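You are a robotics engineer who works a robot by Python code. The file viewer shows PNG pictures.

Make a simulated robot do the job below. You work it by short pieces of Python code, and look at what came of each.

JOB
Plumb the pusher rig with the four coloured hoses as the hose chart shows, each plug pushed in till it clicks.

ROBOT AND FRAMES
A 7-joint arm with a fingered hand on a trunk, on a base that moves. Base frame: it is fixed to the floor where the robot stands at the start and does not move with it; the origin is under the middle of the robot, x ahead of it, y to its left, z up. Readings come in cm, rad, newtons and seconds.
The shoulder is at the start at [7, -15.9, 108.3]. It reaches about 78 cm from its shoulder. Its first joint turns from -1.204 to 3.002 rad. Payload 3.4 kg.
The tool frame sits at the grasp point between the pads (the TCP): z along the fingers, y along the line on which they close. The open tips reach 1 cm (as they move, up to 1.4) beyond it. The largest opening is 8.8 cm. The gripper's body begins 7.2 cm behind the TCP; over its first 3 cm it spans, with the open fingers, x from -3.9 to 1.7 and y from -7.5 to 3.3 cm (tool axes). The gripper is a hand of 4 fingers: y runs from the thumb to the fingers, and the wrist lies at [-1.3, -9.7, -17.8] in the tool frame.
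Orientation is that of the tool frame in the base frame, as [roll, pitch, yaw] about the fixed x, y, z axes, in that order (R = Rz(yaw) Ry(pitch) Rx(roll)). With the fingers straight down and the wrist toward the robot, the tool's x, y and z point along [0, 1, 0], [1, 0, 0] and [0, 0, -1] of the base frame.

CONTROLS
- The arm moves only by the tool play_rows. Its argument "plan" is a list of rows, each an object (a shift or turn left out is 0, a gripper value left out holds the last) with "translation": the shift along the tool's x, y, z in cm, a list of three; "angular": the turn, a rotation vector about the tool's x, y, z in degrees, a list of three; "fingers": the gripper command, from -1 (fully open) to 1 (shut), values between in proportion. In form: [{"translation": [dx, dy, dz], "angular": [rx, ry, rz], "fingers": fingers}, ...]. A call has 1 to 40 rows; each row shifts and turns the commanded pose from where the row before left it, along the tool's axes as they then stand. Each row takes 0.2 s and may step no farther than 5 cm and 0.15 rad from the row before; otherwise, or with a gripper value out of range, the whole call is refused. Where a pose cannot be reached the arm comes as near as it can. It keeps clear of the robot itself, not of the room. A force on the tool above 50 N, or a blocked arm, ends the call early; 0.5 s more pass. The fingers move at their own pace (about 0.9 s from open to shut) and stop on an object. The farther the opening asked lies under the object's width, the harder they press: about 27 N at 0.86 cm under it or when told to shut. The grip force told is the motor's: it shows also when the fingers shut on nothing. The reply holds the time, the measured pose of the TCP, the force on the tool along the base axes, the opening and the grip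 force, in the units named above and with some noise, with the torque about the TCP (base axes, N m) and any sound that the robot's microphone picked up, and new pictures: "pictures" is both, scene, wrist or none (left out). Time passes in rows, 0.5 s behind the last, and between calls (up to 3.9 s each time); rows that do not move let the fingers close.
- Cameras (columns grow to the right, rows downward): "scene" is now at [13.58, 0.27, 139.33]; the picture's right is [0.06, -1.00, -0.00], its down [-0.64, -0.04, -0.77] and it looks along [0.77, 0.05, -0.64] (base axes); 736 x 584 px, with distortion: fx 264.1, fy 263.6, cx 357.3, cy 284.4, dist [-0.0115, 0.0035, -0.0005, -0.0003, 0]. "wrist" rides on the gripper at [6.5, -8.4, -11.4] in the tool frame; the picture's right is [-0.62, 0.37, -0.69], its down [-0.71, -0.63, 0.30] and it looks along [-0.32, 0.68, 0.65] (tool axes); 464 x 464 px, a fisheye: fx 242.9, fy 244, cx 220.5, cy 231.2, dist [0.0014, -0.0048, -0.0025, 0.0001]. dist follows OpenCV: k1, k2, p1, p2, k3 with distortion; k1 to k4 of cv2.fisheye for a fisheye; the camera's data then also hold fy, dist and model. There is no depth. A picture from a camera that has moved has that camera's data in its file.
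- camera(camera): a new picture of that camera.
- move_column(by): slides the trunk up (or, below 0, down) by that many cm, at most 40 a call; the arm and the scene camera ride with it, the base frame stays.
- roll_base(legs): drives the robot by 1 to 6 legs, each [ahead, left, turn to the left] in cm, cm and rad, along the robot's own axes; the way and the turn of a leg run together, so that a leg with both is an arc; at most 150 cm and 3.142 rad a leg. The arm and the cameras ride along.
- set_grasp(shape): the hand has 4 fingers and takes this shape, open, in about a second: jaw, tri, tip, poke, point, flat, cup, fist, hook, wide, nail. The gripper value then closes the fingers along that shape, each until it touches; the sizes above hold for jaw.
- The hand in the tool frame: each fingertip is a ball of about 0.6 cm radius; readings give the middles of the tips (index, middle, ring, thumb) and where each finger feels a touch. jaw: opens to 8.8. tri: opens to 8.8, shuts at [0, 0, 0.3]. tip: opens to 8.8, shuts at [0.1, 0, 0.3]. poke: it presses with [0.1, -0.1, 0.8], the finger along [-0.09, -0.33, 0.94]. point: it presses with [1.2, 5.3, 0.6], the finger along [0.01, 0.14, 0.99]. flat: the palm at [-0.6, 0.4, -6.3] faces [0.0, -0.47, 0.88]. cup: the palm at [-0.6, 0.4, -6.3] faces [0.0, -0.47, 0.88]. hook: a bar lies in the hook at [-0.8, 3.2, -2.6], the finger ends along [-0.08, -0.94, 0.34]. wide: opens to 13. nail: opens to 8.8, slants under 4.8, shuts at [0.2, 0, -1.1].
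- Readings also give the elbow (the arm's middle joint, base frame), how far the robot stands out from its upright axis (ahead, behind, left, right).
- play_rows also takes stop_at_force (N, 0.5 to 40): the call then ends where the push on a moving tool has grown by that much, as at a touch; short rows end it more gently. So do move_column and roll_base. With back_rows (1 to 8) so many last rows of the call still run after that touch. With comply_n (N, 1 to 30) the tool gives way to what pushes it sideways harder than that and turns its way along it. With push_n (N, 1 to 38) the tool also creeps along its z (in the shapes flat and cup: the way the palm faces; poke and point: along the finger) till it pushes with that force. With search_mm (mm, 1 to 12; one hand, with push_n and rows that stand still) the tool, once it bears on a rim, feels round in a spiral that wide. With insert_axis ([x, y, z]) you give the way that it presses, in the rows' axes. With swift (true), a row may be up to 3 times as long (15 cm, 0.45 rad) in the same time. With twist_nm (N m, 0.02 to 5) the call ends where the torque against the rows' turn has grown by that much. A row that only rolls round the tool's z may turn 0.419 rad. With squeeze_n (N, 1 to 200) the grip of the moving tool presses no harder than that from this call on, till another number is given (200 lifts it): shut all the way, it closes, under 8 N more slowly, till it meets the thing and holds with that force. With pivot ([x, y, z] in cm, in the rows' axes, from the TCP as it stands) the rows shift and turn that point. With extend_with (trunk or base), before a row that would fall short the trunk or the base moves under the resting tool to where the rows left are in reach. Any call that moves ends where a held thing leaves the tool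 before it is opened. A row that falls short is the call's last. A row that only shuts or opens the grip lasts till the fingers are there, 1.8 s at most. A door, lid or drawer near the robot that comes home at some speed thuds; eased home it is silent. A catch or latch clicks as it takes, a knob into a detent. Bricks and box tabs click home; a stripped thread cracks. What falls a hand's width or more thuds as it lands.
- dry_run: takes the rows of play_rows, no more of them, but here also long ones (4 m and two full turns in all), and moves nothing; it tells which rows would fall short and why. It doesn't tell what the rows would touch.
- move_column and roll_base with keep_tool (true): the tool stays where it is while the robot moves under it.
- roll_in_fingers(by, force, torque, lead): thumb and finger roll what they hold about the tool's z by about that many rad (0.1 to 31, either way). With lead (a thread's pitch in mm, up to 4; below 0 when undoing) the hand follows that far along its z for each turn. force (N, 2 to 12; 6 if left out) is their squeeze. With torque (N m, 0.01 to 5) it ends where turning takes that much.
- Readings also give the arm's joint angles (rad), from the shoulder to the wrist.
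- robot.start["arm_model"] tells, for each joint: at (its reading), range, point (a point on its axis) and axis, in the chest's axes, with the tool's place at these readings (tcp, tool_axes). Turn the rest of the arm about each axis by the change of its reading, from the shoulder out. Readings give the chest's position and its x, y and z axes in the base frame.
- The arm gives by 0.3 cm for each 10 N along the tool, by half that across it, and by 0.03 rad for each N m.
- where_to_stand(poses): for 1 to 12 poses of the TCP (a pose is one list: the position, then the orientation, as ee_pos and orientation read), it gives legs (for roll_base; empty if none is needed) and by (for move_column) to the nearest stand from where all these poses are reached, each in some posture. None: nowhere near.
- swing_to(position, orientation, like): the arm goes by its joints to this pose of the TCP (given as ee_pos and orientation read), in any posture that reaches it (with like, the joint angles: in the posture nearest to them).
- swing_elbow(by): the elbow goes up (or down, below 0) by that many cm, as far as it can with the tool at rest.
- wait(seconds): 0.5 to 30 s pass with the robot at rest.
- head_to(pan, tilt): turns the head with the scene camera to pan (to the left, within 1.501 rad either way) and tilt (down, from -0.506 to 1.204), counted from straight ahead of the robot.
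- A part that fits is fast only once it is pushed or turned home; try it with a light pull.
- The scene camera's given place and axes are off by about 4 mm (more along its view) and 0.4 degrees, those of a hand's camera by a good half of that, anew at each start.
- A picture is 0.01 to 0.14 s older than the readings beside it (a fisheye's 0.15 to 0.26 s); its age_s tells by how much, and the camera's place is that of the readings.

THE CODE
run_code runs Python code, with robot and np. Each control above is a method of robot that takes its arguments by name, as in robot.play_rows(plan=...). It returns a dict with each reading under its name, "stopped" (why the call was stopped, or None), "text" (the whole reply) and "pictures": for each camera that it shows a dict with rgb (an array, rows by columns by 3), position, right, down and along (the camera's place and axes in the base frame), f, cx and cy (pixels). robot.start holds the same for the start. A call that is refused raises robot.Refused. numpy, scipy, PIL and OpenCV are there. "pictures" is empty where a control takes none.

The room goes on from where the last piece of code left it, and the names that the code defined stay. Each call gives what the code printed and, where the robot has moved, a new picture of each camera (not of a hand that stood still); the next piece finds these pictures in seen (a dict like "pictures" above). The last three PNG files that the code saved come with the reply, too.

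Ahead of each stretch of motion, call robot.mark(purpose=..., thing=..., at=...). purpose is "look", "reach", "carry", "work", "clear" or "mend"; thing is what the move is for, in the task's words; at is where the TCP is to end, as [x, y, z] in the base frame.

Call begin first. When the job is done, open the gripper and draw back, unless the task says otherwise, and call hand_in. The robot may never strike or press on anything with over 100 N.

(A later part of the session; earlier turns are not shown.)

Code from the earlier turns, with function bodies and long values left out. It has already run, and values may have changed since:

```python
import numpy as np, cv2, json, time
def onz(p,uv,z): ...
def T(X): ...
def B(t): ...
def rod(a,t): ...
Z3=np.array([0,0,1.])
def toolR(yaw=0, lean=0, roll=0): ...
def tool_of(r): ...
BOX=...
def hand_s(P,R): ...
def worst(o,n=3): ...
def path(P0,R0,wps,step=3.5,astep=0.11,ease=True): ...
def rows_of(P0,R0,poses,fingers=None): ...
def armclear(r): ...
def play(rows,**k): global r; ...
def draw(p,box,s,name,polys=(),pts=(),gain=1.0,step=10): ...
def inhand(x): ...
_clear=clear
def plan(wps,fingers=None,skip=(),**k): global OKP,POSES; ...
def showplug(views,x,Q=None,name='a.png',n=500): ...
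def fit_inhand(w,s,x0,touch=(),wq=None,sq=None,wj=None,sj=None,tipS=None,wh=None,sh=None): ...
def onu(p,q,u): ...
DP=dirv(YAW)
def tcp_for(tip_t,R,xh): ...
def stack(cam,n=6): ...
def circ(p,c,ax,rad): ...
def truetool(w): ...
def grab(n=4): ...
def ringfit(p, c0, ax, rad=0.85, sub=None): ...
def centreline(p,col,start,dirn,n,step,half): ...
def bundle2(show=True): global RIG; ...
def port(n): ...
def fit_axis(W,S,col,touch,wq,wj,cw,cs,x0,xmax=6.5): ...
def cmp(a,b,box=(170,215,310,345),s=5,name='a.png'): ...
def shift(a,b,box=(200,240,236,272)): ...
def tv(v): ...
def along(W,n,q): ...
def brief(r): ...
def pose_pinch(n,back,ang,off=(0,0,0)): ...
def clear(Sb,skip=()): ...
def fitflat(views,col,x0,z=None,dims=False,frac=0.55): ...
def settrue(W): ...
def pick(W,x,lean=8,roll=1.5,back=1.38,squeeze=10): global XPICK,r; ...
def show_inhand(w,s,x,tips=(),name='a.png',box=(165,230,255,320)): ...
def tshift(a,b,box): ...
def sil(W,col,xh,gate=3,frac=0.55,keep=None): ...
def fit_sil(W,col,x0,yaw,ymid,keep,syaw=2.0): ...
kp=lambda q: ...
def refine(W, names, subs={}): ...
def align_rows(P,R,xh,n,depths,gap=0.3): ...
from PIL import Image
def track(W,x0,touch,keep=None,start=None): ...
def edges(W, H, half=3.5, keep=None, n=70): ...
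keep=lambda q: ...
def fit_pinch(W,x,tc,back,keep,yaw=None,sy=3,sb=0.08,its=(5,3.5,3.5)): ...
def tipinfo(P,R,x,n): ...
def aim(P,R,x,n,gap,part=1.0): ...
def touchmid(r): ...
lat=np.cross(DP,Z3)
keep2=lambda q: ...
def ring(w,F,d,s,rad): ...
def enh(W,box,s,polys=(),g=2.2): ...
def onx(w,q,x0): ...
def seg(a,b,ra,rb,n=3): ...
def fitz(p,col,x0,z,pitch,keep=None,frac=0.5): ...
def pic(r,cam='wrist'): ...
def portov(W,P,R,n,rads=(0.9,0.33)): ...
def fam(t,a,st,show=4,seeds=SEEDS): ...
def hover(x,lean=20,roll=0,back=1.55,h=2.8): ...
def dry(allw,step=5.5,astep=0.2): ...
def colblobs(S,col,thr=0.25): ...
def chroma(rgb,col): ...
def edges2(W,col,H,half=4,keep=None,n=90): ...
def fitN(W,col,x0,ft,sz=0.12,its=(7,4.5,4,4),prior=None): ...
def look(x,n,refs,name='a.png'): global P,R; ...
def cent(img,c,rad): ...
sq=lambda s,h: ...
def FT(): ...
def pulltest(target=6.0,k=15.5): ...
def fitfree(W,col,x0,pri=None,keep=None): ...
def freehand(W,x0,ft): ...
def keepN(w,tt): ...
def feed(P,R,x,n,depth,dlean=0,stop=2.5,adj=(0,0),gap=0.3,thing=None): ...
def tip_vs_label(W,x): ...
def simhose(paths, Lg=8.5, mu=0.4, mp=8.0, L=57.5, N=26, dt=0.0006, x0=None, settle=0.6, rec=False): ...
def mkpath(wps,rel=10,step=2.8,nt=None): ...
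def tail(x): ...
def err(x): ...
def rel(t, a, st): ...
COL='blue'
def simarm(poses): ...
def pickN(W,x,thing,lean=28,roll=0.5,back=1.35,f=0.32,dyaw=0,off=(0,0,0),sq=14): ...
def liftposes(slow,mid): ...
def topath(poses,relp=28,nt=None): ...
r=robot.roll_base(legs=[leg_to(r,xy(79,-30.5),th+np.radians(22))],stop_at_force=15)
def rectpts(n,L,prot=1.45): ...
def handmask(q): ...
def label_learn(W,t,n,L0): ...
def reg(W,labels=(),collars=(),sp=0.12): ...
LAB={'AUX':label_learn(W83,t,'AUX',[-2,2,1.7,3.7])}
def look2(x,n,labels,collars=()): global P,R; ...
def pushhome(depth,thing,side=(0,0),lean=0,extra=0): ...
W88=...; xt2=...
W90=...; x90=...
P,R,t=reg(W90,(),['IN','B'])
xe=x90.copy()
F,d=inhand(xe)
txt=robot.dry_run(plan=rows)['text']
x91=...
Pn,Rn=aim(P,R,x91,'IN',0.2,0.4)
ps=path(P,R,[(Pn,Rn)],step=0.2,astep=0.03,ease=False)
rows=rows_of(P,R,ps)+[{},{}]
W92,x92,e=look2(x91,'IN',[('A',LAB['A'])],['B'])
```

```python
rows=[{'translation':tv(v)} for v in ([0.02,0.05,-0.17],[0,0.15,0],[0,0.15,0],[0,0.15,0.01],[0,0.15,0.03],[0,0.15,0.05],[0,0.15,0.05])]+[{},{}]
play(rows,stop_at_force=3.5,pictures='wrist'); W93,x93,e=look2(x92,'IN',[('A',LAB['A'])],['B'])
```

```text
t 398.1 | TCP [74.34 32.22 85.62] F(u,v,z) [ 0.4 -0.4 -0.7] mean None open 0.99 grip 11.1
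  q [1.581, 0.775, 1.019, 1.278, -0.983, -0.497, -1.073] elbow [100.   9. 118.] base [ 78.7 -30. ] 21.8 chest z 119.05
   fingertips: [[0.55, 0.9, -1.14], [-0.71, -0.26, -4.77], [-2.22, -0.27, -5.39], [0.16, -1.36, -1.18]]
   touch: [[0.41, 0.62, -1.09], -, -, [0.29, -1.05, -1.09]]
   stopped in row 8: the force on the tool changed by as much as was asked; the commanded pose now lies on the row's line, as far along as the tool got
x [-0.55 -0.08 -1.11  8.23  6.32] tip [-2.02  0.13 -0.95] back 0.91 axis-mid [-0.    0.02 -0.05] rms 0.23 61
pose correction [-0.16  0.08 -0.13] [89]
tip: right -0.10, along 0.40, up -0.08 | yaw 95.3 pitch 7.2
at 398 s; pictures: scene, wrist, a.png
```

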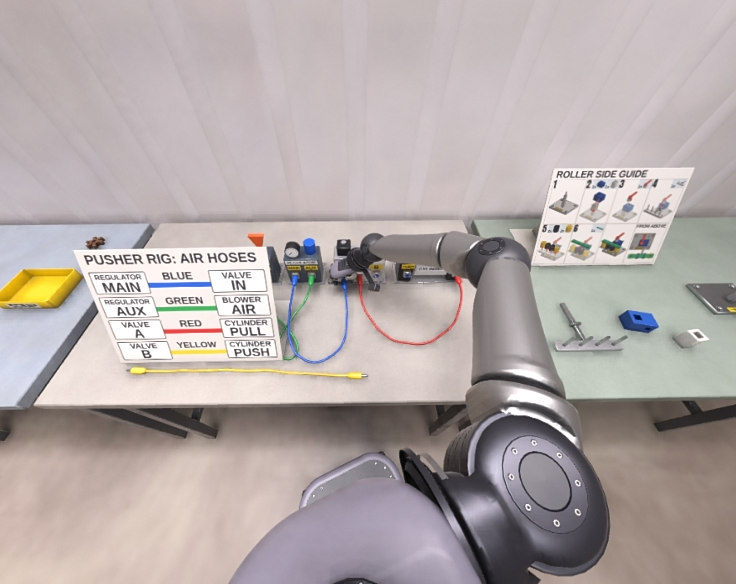

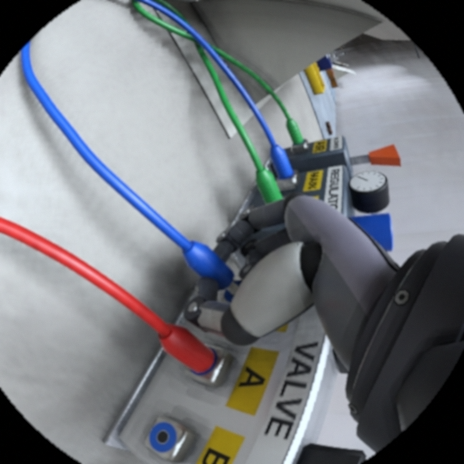

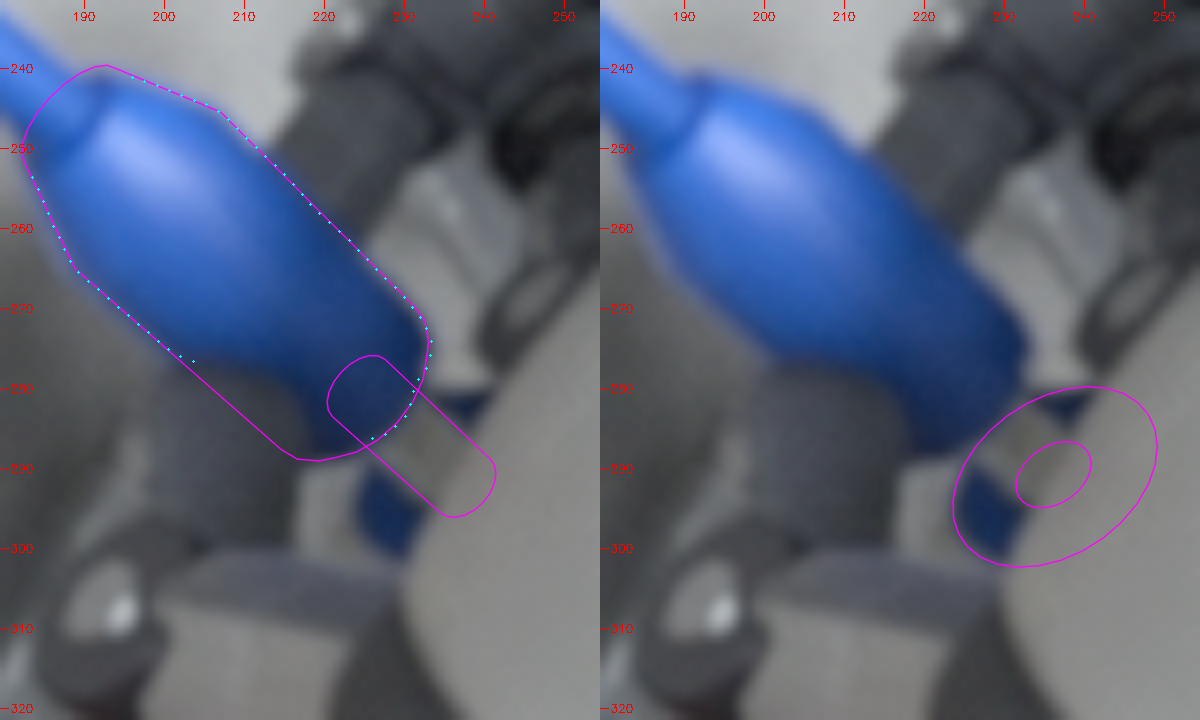

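```python
PV=np.array([0.33,-0.2,-1.15]); pv=P+R@PV; ps=[]
for i,(a,s,k) in enumerate([(0,0.15,0.0),(3,0.25,0.3),(7,0.32,0.6),(11,0.4,0.85),(14,0.5,1),(15,0.62,1)]):
    R1=R@rod(np.array([0,1.,0]),np.radians(-a)); ps.append((pv+(-0.15*lat+0.25*Z3)*k+DP*s-R1@PV,R1))
print(worst(clear(hand_s(*ps[-1]),('table',)),3))
play(rows_of(P,R,ps)+[{},{}],stop_at_force=6,pictures='wrist'); W94,x94,e=look2(np.array([-0.5,-0.15,-0.85,4,26]),'IN',[('A',LAB['A'])])
```

```text
[('fIN', 0.7, 59), ('plugA', 0.7, 44), ('valve', 1.0, 63)]
t 399.8 | TCP [74.07 32.63 85.68] F(u,v,z) [-1.3 -3.1 -1.5] mean None open 0.93 grip 17.3
  q [1.717, 0.754, 0.794, 1.419, -1.175, -0.241, -0.89] elbow [ 99.   9. 120.] base [ 78.7 -30. ] 21.9 chest z 118.83
   fingertips: [[0.32, 0.87, -1.17], [-0.69, -0.31, -4.98], [-2.22, -0.27, -5.39], [0.32, -1.37, -1.15]]
   touch: [[0.29, 0.62, -1.04], -, -, [0.29, -0.99, -1.12]]
   stopped in row 6: the force on the tool changed by as much as was asked; the commanded pose now lies on the row's line, as far along as the tool got
x [-0.5  -0.23 -0.97  3.24 18.43] tip [-1.93 -0.15 -0.5 ] back 0.84 axis-mid [-0.03 -0.03 -0.08] rms 0.19 57
pose correction [-0.15  0.05 -0.01] [88]
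tip: right -0.07, along 0.52, up -0.09 | yaw 90.6 pitch 5.8
at 400 s; pictures: scene, wrist, a.png
```

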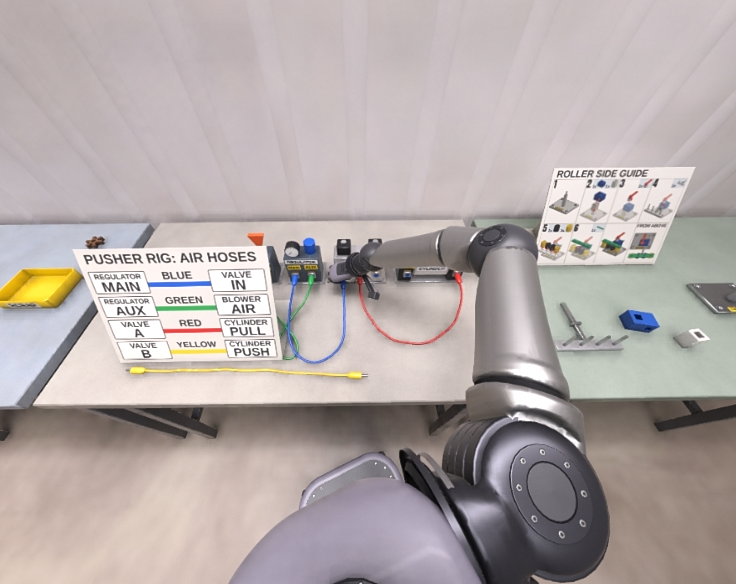

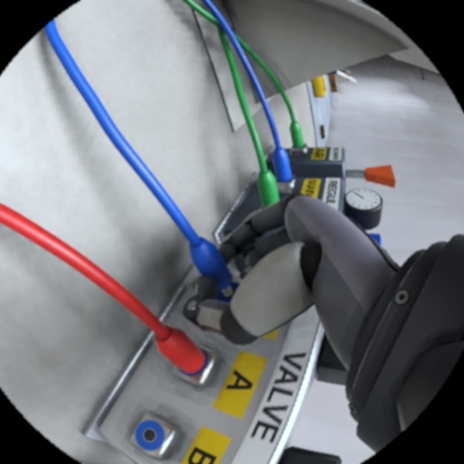

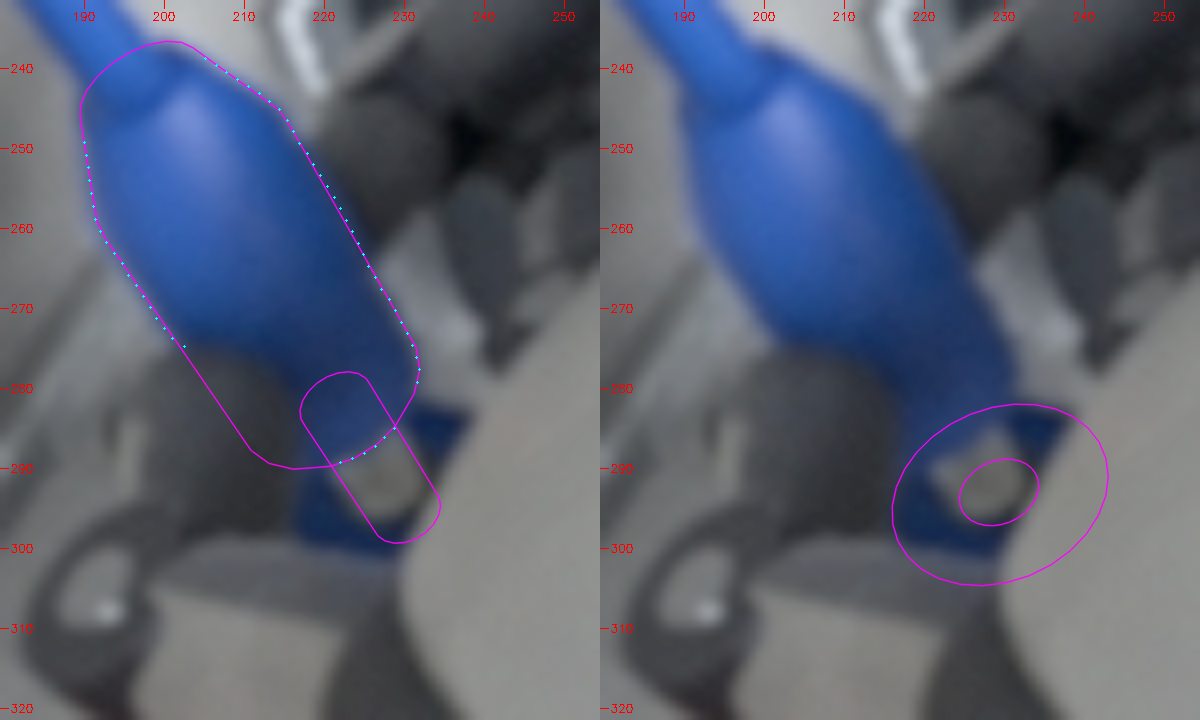

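```python
import inspect
S=stack('scene',3); Image.fromarray(cv2.resize(S['rgb'],None,fx=2,fy=2,interpolation=cv2.INTER_CUBIC)).save('s.png')
Wn=stack('wrist',3); Image.fromarray(cv2.resize(Wn['rgb'],None,fx=2,fy=2,interpolation=cv2.INTER_CUBIC)).save('w.png')
draw(Wn,(160,215,280,335),8,'a.png',gain=1.4); print(list(LAB))
```

```text
['AUX', 'A']
at 400 s; pictures: s.png, w.png, a.png
```

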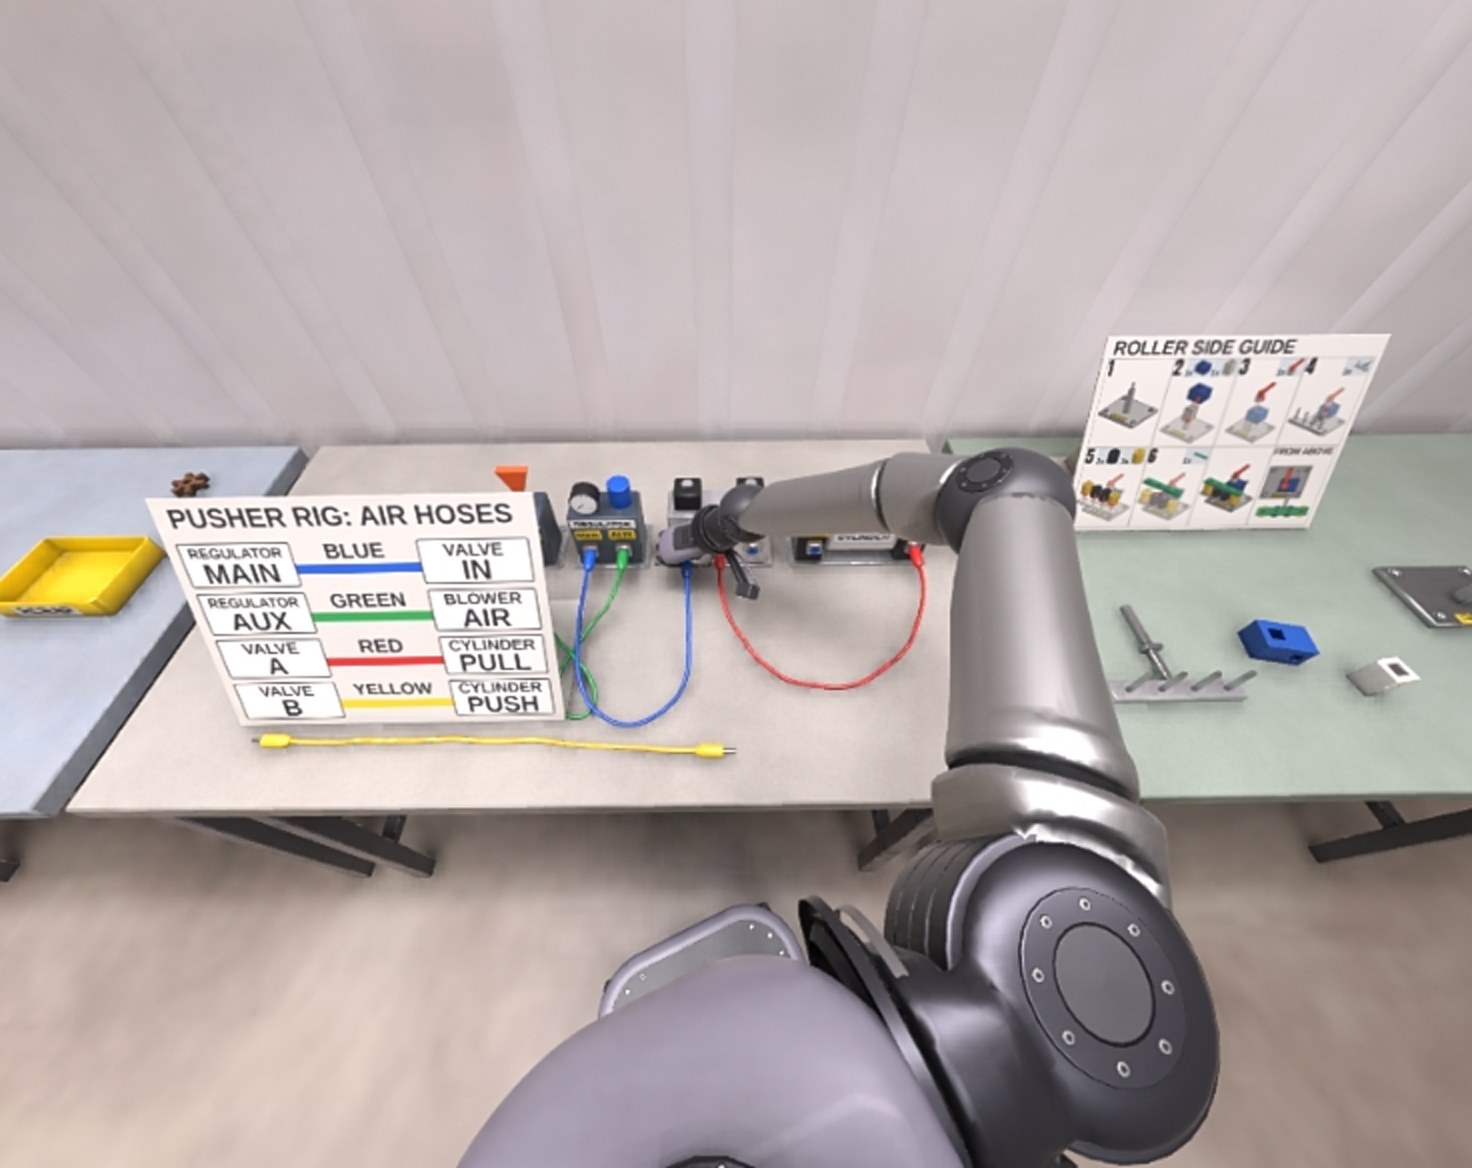

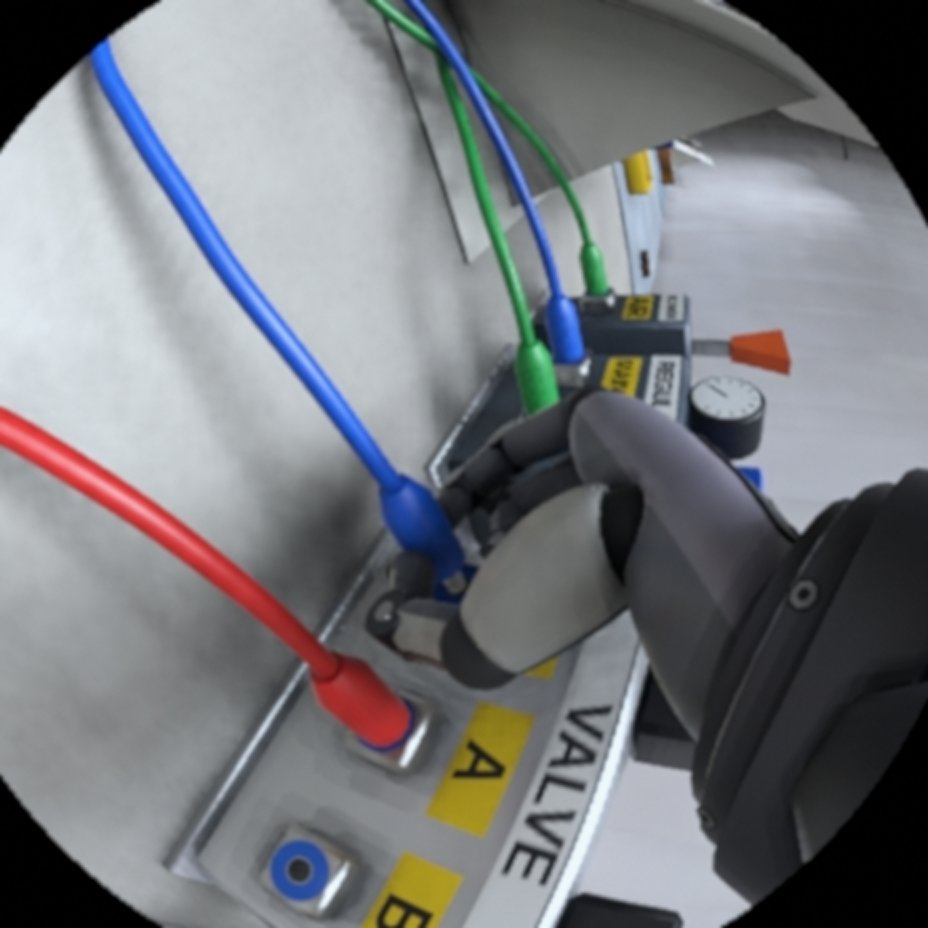

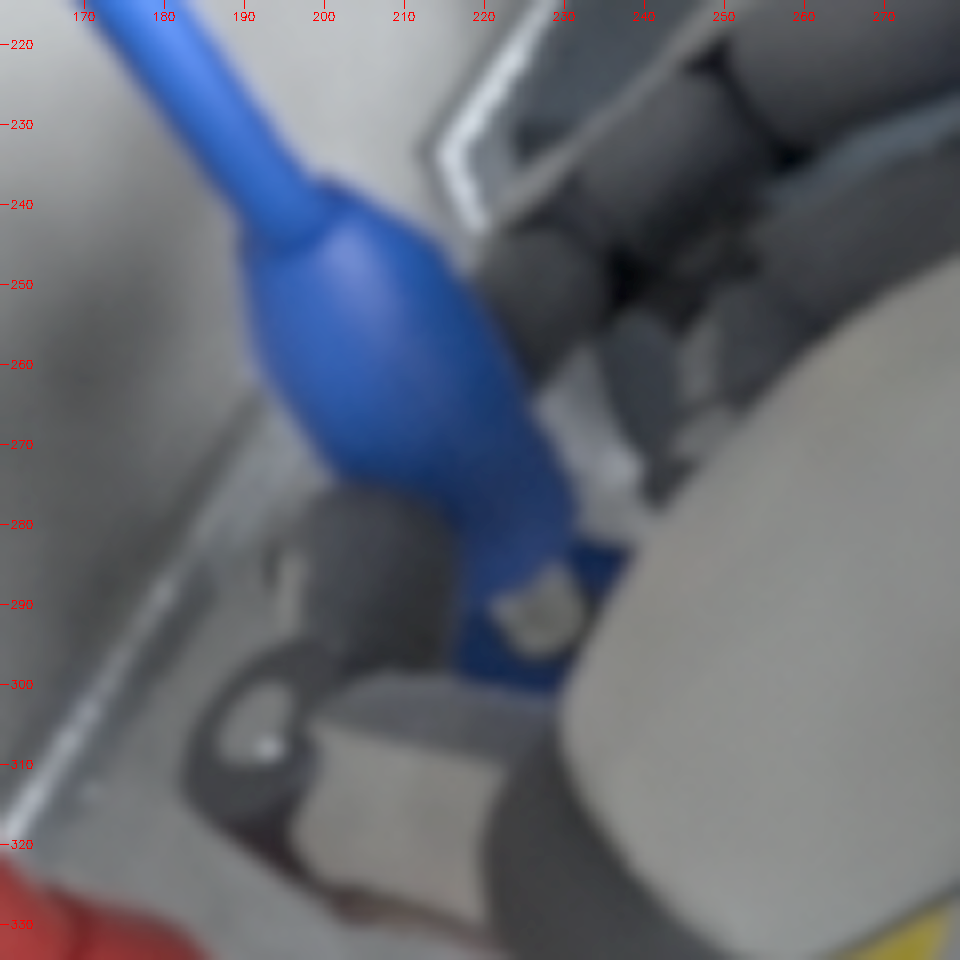

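```python
ok=pushhome(0.52,'blue plug into valve IN',side=(-0.04,0.13),lean=0); print(ok)
W95=pic(r); x95,im=fitN(W95,COL,x94,r['fingertips']); P,R=W95['tool']; tipinfo(P,R,x95,'IN'); Image.fromarray(im).save('a.png')
```

```text
t 401.0 | TCP [74.1  32.6  85.68] F(u,v,z) [-0.5 -5.  -3.5] mean [-1.7 -5.  -3.4] open 0.86 grip 26.7
  q [1.714, 0.754, 0.799, 1.415, -1.169, -0.25, -0.897] elbow [ 99.   9. 120.] base [ 78.7 -30. ] 21.9 chest z 118.83
   fingertips: [[0.28, 0.92, -0.96], [-0.67, -0.13, -4.91], [-2.22, -0.27, -5.39], [0.32, -1.2, -1.31]]
   touch: [[0.19, 0.56, -0.86], -, -, [0.32, -0.91, -1.2]]
push 2.1758976689796854
t 403.7 | TCP [74.05 33.27 85.64] F(u,v,z) [ 1.5 -9.4  1.4] mean None open 0.94 grip 26.6
  q [1.658, 0.752, 0.876, 1.354, -1.117, -0.298, -0.991] elbow [ 99.   9. 119.] base [ 78.7 -30. ] 21.8 chest z 118.98
   fingertips: [[0.36, 0.83, -1.12], [-0.67, -0.13, -4.91], [-2.22, -0.27, -5.39], [0.46, -1.19, -1.36]]
   touch: [[0.29, 0.65, -1.13], -, -, [0.57, -0.96, -1.29]]
   stopped in row 11: the force on the tool changed by as much as was asked; the commanded pose now lies on the row's line, as far along as the tool got
False
x [-0.3  -0.24 -1.22 -0.86 18.88] tip [-1.72 -0.26 -0.73] back 0.68 axis-mid [-0.07 -0.05 -0.2 ] rms 0.26 58
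tip: right 0.06, along 0.90, up 0.05 | yaw 87.1 pitch 5.2
at 404 s; pictures: scene, wrist, a.png
```

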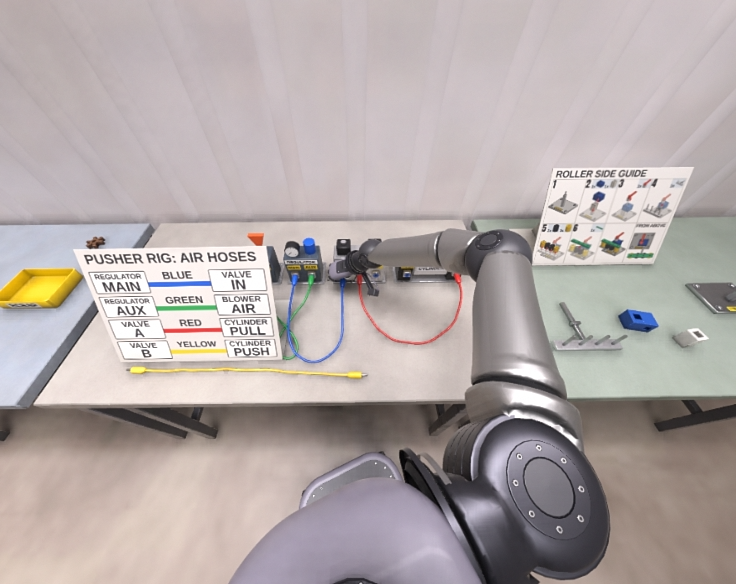

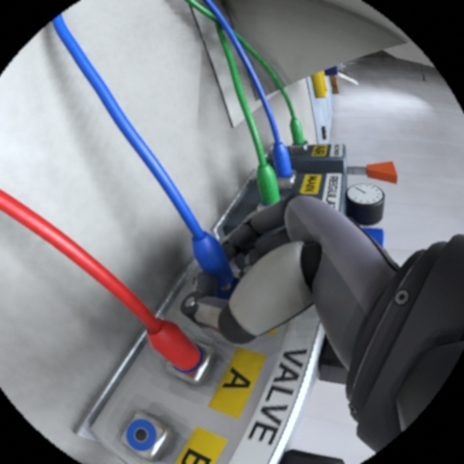

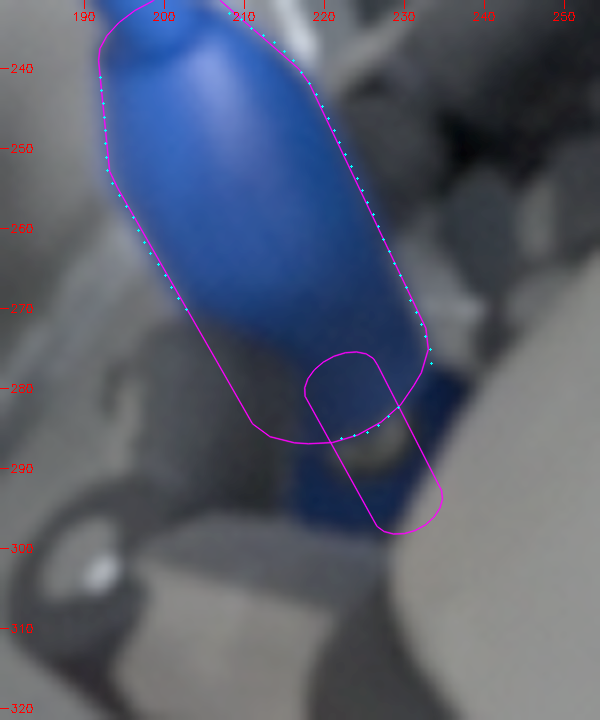

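```python
P,R=tool_of(r)
robot.mark(purpose='reach',thing='blue plug in valve IN, new grip farther back',at=(P-DP*1.1).tolist())
P1=P-DP*0.5; P2=P1-DP*0.85-Z3*0.03
rows=rows_of(P,R,[(P-DP*0.25,R),(P1,R)],1.0)+[{'fingers':0.5}]+rows_of(P1,R,[(P1*0.5+P2*0.5,R),(P2,R)],0.5)
play(rows,pictures='wrist')
W96=pic(r); cmp(W95,W96,(170,215,270,325),6)
```

```text
t 405.8 | TCP [74.07 32.32 85.46] F(u,v,z) [-0.3  0.1  1.4] mean None open 2.19 grip 0.0
  q [1.714, 0.752, 0.794, 1.421, -1.159, -0.246, -0.908] elbow [ 99.   9. 120.] base [ 78.7 -30. ] 21.9 chest z 118.9
   fingertips: [[0.28, 1.69, -1.0], [-0.71, -0.31, -4.0], [-2.09, -0.64, -4.66], [0.18, -1.69, -1.26]]
   touch: [-, [-0.6, -0.03, -2.11], -, -]
at 406 s; pictures: scene, wrist, a.png
```

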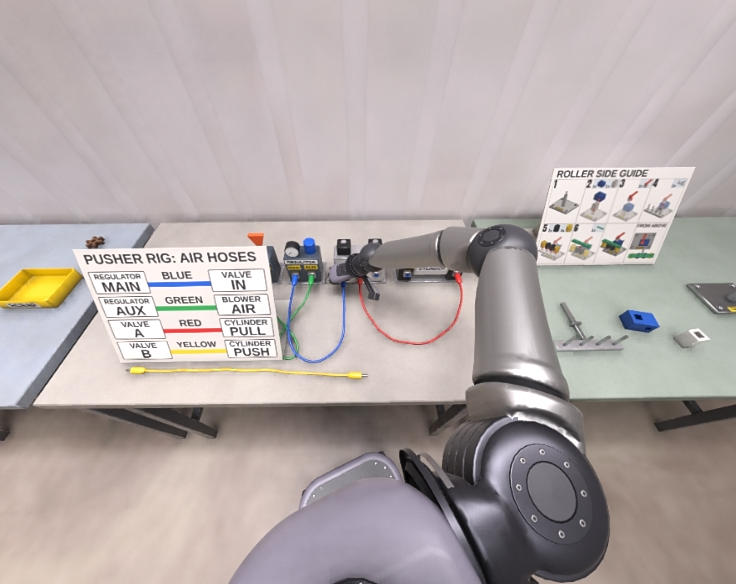

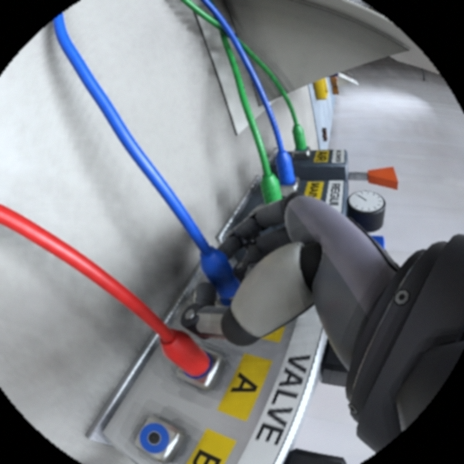

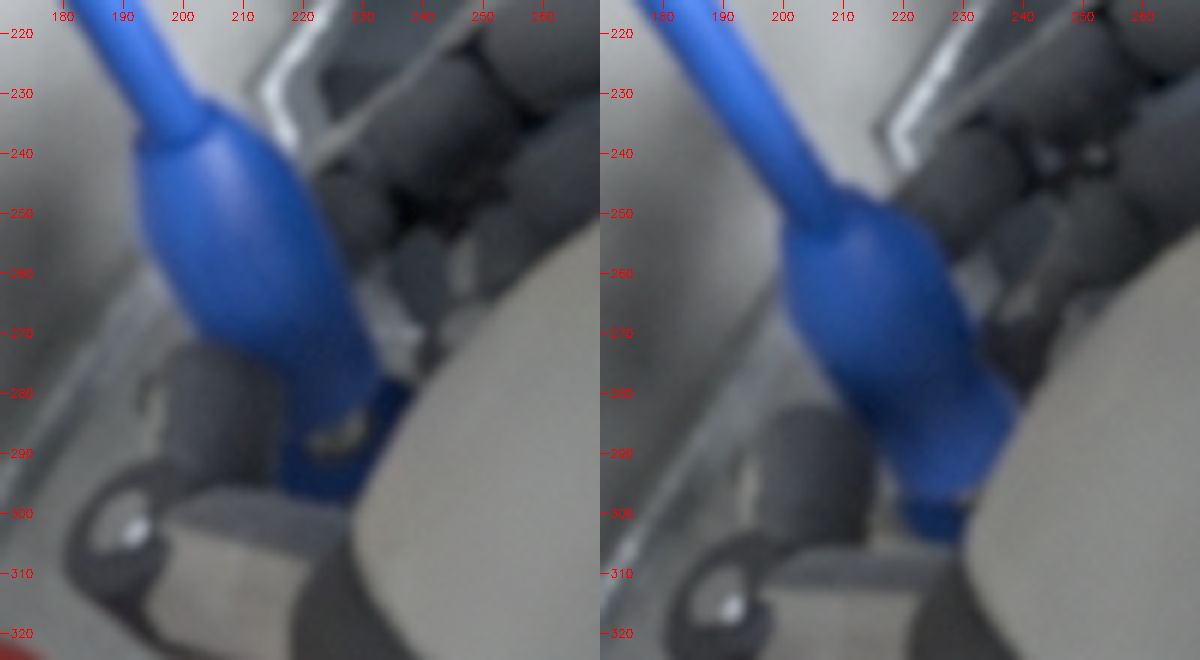

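```python
P,R=W96['tool']; Pm,Rm=tool_of(r)
mid=np.array([0.32,-0.22,-1.17])
for PP,RR in ((P,R),(Pm,Rm)):
    e=PP+RR@mid-B(port('IN')); print('pinch rel. port: right %.2f along %.2f up %.2f'%(e@lat,e@DP,e[2]))
Pc,Rc,t=reg(W96,[('A',LAB['A'])],['B']); e=Pc+Rc@mid-B(port('IN')); print('pinch rel. port: right %.2f along %.2f up %.2f'%(e@lat,e@DP,e[2]))
```

```text
pinch rel. port: right 0.05 along -2.15 up -0.43
pinch rel. port: right 0.02 along -2.23 up -0.60
pose correction [-0.12  0.15 -0.2 ] [90]
pinch rel. port: right -0.08 along -2.00 up -0.64
at 406 s; pictures: none, as the robot has not moved
```

```python
P,R=tool_of(r); P1=P+Z3*0.32+lat*0.03
play(rows_of(P,R,[(P1,R)],0.5)+[{'fingers':1.0},{},{}],squeeze_n=17,pictures='wrist')
W97=pic(r); x97,im=fitN(W97,COL,[-1.1,-0.23,-0.7,0,19],r['fingertips']); P,R,t=reg(W97,[('A',LAB['A'])],['B']); tipinfo(P,R,x97,'IN'); Image.fromarray(im).save('a.png')
```

```text
t 407.8 | TCP [74.15 32.3  85.63] F(u,v,z) [ 0.5  0.8 -1.2] mean [0.3 0.5 0.1] open 0.85 grip 16.7
  q [1.721, 0.754, 0.791, 1.426, -1.159, -0.25, -0.906] elbow [ 99.   9. 120.] base [ 78.7 -30. ] 21.8 chest z 118.9
   fingertips: [[0.28, 0.87, -1.15], [-0.79, -0.24, -4.48], [-2.07, -0.5, -5.06], [0.21, -1.36, -1.17]]
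   touch: [[0.3, 0.48, -1.22], -, -, [0.14, -1.03, -1.25]]
x [-1.19 -0.18 -0.94  3.29 22.25] tip [-2.58 -0.1  -0.37] back 1.41 axis-mid [-0.13 -0.01 -0.31] rms 0.29 43
pose correction [-0.09  0.09  0.11] [90]
tip: right -0.07, along 1.02, up -0.04 | yaw 90.7 pitch 1.5
at 408 s; pictures: scene, wrist, a.png
```

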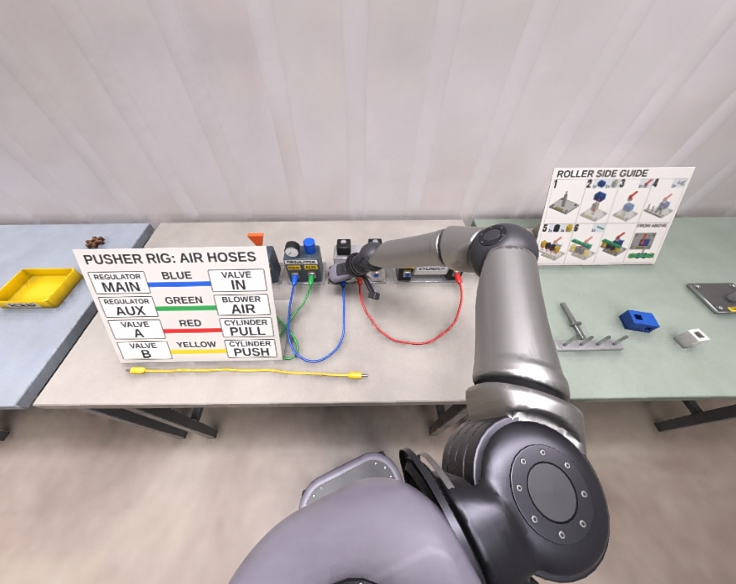

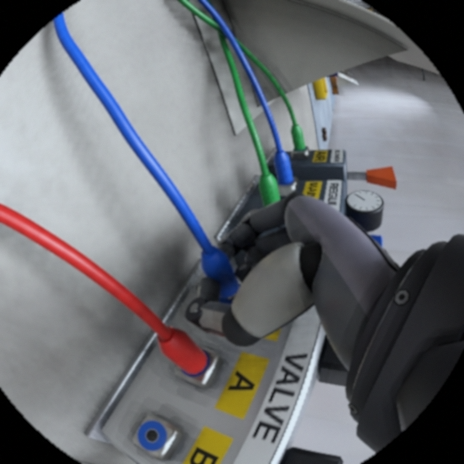

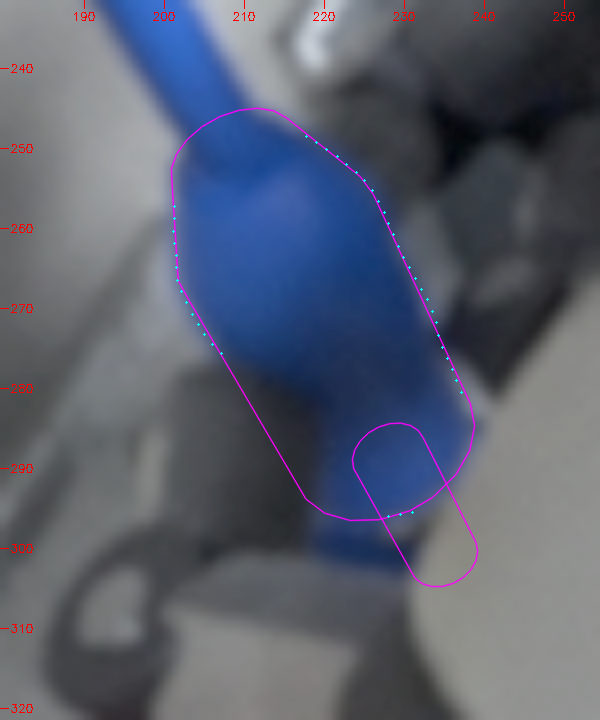

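```python
ok=pushhome(1.0,'blue plug into valve IN',side=(0,0.05),lean=3); print(ok)
W98=pic(r); x98,im=fitN(W98,COL,x97,r['fingertips']); P,R,t=reg(W98,[('A',LAB['A'])],['B']); tipinfo(P,R,x98,'IN'); Image.fromarray(im).save('a.png')
```

```text
t 408.9 | TCP [74.14 32.36 85.71] F(u,v,z) [ 0.4 -2.2  0.8] mean [ 0.8 -3.   0. ] open 0.72 grip 27.5
  q [1.775, 0.721, 0.693, 1.456, -1.216, -0.161, -0.815] elbow [ 99.   9. 121.] base [ 78.7 -30. ] 21.9 chest z 118.9
   fingertips: [[0.2, 0.69, -1.11], [-0.67, -0.19, -4.92], [-2.22, -0.47, -5.54], [0.21, -1.36, -1.17]]
   touch: [[0.21, 0.52, -1.25], -, -, [0.26, -0.95, -1.36]]
push 1.9508353066608048
t 411.6 | TCP [74.03 33.57 85.57] F(u,v,z) [  0.5 -19.   -0.6] mean None open 0.78 grip 27.2
  q [1.682, 0.742, 0.826, 1.37, -1.159, -0.236, -0.955] elbow [ 99.   9. 120.] base [ 78.7 -30. ] 21.9 chest z 118.92
   fingertips: [[0.44, 0.68, -1.15], [-0.67, -0.19, -4.92], [-2.22, -0.47, -5.54], [0.5, -1.34, -1.2]]
   touch: [[0.27, 0.49, -1.18], -, -, [0.56, -1.0, -1.33]]
   heard: snap
True
x [-0.95 -0.45 -1.04 -5.12 22.61] tip [-2.33 -0.57 -0.47] back 1.37 axis-mid [-0.16 -0.01 -0.39] rms 0.27 52
pose correction [-0.09  0.07  0.  ] [83]
tip: right 0.19, along 1.82, up 0.13 | yaw 83.3 pitch 4.5
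at 412 s; pictures: scene, wrist, a.png
```

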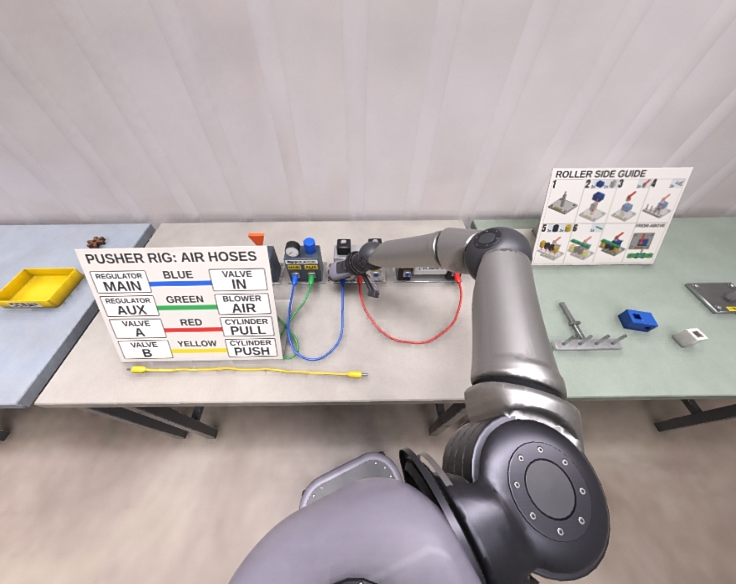

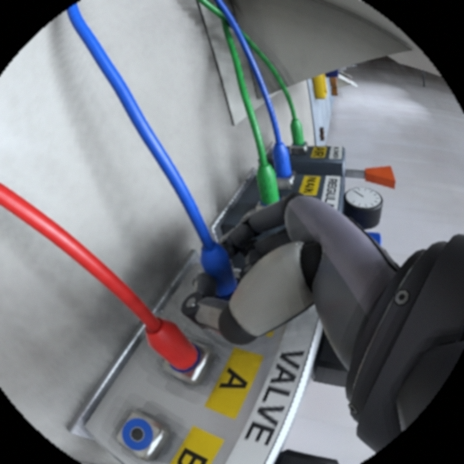

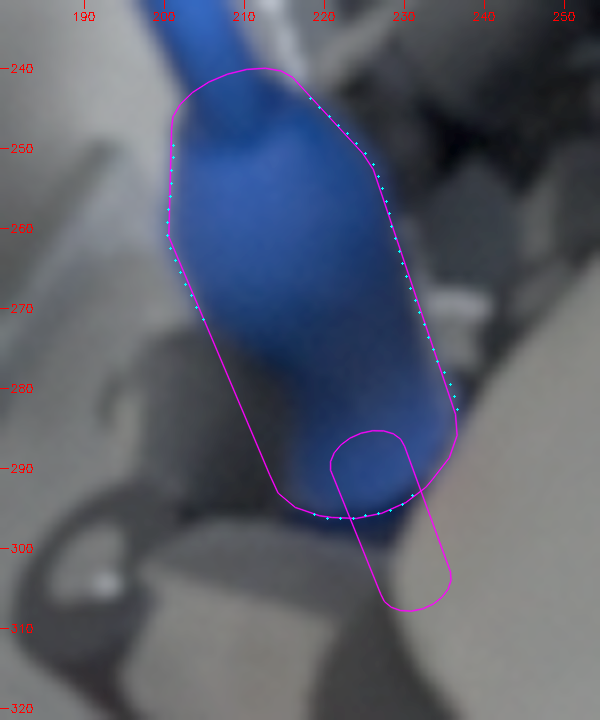

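```python
P,R=tool_of(r); robot.mark(purpose='work',thing='light pull on the blue plug in valve IN',at=(P-DP*0.7).tolist())
f=pulltest(6.0,15.5); print('pull',f)
W99=pic(r); x99,im=fitN(W99,COL,x98,r['fingertips']); P,R,t=reg(W99,[('A',LAB['A'])],['B']); tipinfo(P,R,x99,'IN'); Image.fromarray(im).save('a.png')
```

```text
t 412.9 | TCP [73.99 33.06 85.77] F(u,v,z) [1.9 4.1 0.2] mean [ 1.6  3.8 -0.5] open 0.58 grip 26.8
  q [1.759, 0.724, 0.714, 1.436, -1.203, -0.168, -0.845] elbow [ 99.   9. 121.] base [ 78.7 -30. ] 21.8 chest z 118.91
   fingertips: [[0.34, 0.71, -1.04], [-0.67, -0.19, -4.92], [-2.22, -0.47, -5.54], [0.24, -1.32, -1.28]]
   touch: [[0.27, 0.47, -1.19], -, -, [0.21, -0.84, -1.18]]
pull 3.759709126032641
x [-1.26 -0.41 -0.9  -4.39 23.25] tip [-2.63 -0.52 -0.31] back 1.53 axis-mid [-0.15  0.   -0.34] rms 0.25 47
pose correction [-0.17  0.07 -0.14] [84]
tip: right 0.24, along 1.80, up 0.17 | yaw 83.4 pitch 4.1
at 413 s; pictures: scene, wrist, a.png
```

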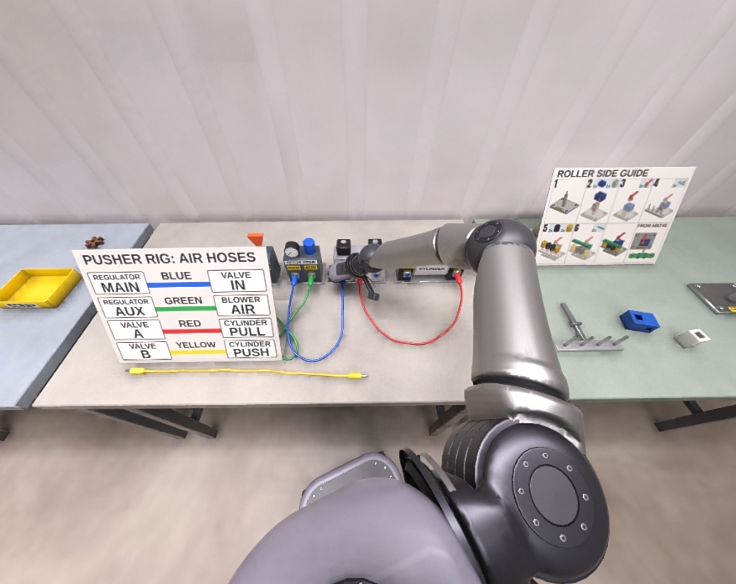

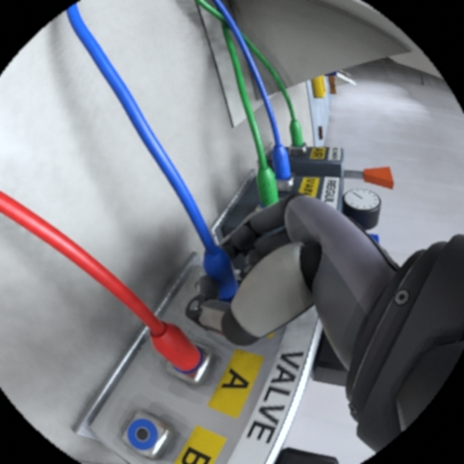

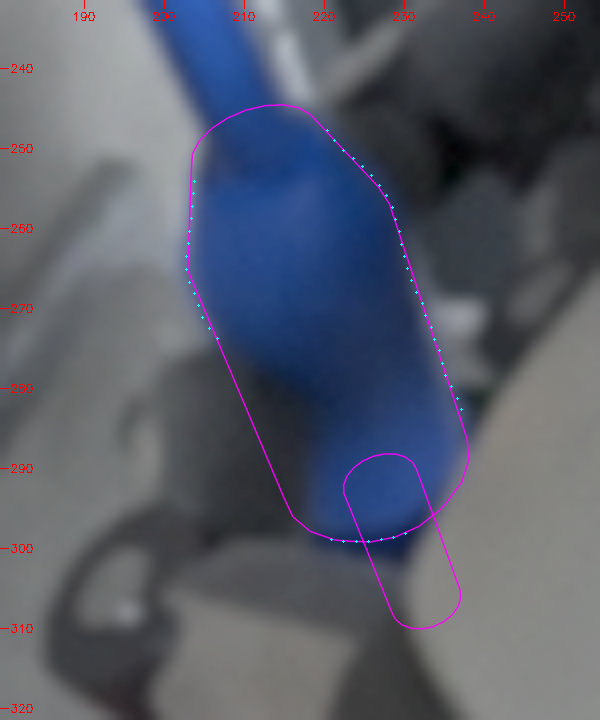

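```python
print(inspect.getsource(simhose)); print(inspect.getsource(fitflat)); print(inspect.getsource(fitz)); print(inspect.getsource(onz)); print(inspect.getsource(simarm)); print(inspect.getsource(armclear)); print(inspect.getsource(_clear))
BOX['plugIN']=((73.4,26,86.2),(75.0,33.7,87.8))
Wq,Sq=grab(5); draw(Sq,(110,250,580,410),3,'s.png')
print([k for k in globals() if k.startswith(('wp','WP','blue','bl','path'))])
```

```text
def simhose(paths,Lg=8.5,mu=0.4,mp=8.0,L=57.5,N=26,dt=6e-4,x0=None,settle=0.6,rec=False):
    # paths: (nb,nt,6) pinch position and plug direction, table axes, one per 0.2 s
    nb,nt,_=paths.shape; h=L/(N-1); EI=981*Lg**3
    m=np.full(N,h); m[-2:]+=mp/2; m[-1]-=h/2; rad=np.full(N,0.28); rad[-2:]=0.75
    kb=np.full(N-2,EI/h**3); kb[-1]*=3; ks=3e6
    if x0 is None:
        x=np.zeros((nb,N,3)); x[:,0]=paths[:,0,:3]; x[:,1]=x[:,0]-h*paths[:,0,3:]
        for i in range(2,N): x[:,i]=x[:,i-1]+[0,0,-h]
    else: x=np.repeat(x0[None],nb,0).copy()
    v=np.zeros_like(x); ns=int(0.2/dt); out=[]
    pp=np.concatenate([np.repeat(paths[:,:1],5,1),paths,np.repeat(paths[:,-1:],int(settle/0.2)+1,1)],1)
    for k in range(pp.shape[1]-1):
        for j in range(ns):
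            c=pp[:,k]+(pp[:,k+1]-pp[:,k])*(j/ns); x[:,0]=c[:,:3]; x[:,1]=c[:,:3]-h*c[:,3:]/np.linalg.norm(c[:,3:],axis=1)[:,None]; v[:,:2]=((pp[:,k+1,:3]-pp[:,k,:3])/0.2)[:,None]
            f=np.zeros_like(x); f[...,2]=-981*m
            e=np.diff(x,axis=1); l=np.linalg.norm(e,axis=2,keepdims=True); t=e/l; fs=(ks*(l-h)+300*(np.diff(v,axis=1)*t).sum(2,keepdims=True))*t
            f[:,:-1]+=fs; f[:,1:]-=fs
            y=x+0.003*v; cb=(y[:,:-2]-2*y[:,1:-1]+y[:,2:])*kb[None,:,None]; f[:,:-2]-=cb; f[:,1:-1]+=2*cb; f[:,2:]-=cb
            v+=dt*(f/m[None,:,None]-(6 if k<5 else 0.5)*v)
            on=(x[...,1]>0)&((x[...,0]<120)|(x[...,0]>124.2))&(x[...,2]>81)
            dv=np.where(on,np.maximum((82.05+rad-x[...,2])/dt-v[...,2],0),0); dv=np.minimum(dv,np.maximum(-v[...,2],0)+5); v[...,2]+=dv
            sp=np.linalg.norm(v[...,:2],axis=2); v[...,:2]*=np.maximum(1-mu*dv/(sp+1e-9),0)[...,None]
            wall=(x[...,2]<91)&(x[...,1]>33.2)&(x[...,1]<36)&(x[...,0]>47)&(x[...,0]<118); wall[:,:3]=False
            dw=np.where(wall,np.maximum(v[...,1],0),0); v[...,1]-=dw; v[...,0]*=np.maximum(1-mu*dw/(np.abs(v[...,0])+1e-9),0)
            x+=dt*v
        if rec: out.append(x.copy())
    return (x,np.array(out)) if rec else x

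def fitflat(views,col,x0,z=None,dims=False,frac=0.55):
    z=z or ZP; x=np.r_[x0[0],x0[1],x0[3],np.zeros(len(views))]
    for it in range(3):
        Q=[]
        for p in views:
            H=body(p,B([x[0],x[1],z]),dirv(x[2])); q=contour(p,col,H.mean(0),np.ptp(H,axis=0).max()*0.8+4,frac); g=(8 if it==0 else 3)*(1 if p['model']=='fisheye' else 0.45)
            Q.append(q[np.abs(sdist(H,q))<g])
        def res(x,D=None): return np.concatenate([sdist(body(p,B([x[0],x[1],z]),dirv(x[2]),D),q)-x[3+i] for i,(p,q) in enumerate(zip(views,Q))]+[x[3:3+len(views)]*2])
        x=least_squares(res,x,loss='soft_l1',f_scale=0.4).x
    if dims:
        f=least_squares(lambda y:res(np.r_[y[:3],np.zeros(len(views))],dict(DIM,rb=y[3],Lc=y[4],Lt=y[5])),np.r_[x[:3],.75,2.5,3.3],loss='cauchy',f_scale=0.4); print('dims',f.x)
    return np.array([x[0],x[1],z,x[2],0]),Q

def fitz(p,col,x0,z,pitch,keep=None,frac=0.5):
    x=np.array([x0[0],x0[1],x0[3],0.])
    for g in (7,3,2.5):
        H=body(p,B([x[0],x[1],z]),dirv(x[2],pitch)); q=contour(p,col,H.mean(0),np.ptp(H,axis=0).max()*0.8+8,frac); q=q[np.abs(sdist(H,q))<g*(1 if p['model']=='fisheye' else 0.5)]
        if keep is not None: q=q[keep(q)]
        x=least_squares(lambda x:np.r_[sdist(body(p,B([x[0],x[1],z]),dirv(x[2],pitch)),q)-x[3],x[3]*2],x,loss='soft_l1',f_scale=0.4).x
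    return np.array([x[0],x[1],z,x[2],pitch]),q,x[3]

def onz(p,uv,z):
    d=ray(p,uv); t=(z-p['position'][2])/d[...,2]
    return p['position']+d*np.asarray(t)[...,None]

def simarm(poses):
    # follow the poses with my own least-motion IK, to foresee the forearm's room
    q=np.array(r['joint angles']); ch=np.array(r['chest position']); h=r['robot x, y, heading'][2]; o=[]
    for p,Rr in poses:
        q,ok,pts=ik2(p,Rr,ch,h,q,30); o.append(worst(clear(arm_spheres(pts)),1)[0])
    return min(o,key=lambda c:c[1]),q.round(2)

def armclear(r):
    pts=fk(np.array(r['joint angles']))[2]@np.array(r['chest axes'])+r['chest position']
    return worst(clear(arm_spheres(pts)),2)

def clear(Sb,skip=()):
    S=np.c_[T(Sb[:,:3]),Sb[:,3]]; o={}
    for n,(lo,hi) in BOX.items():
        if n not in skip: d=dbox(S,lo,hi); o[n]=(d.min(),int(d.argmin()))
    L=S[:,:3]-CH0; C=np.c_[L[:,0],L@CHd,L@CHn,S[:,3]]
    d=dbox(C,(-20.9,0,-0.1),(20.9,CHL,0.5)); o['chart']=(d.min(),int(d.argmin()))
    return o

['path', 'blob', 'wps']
at 413 s; pictures: s.png
```

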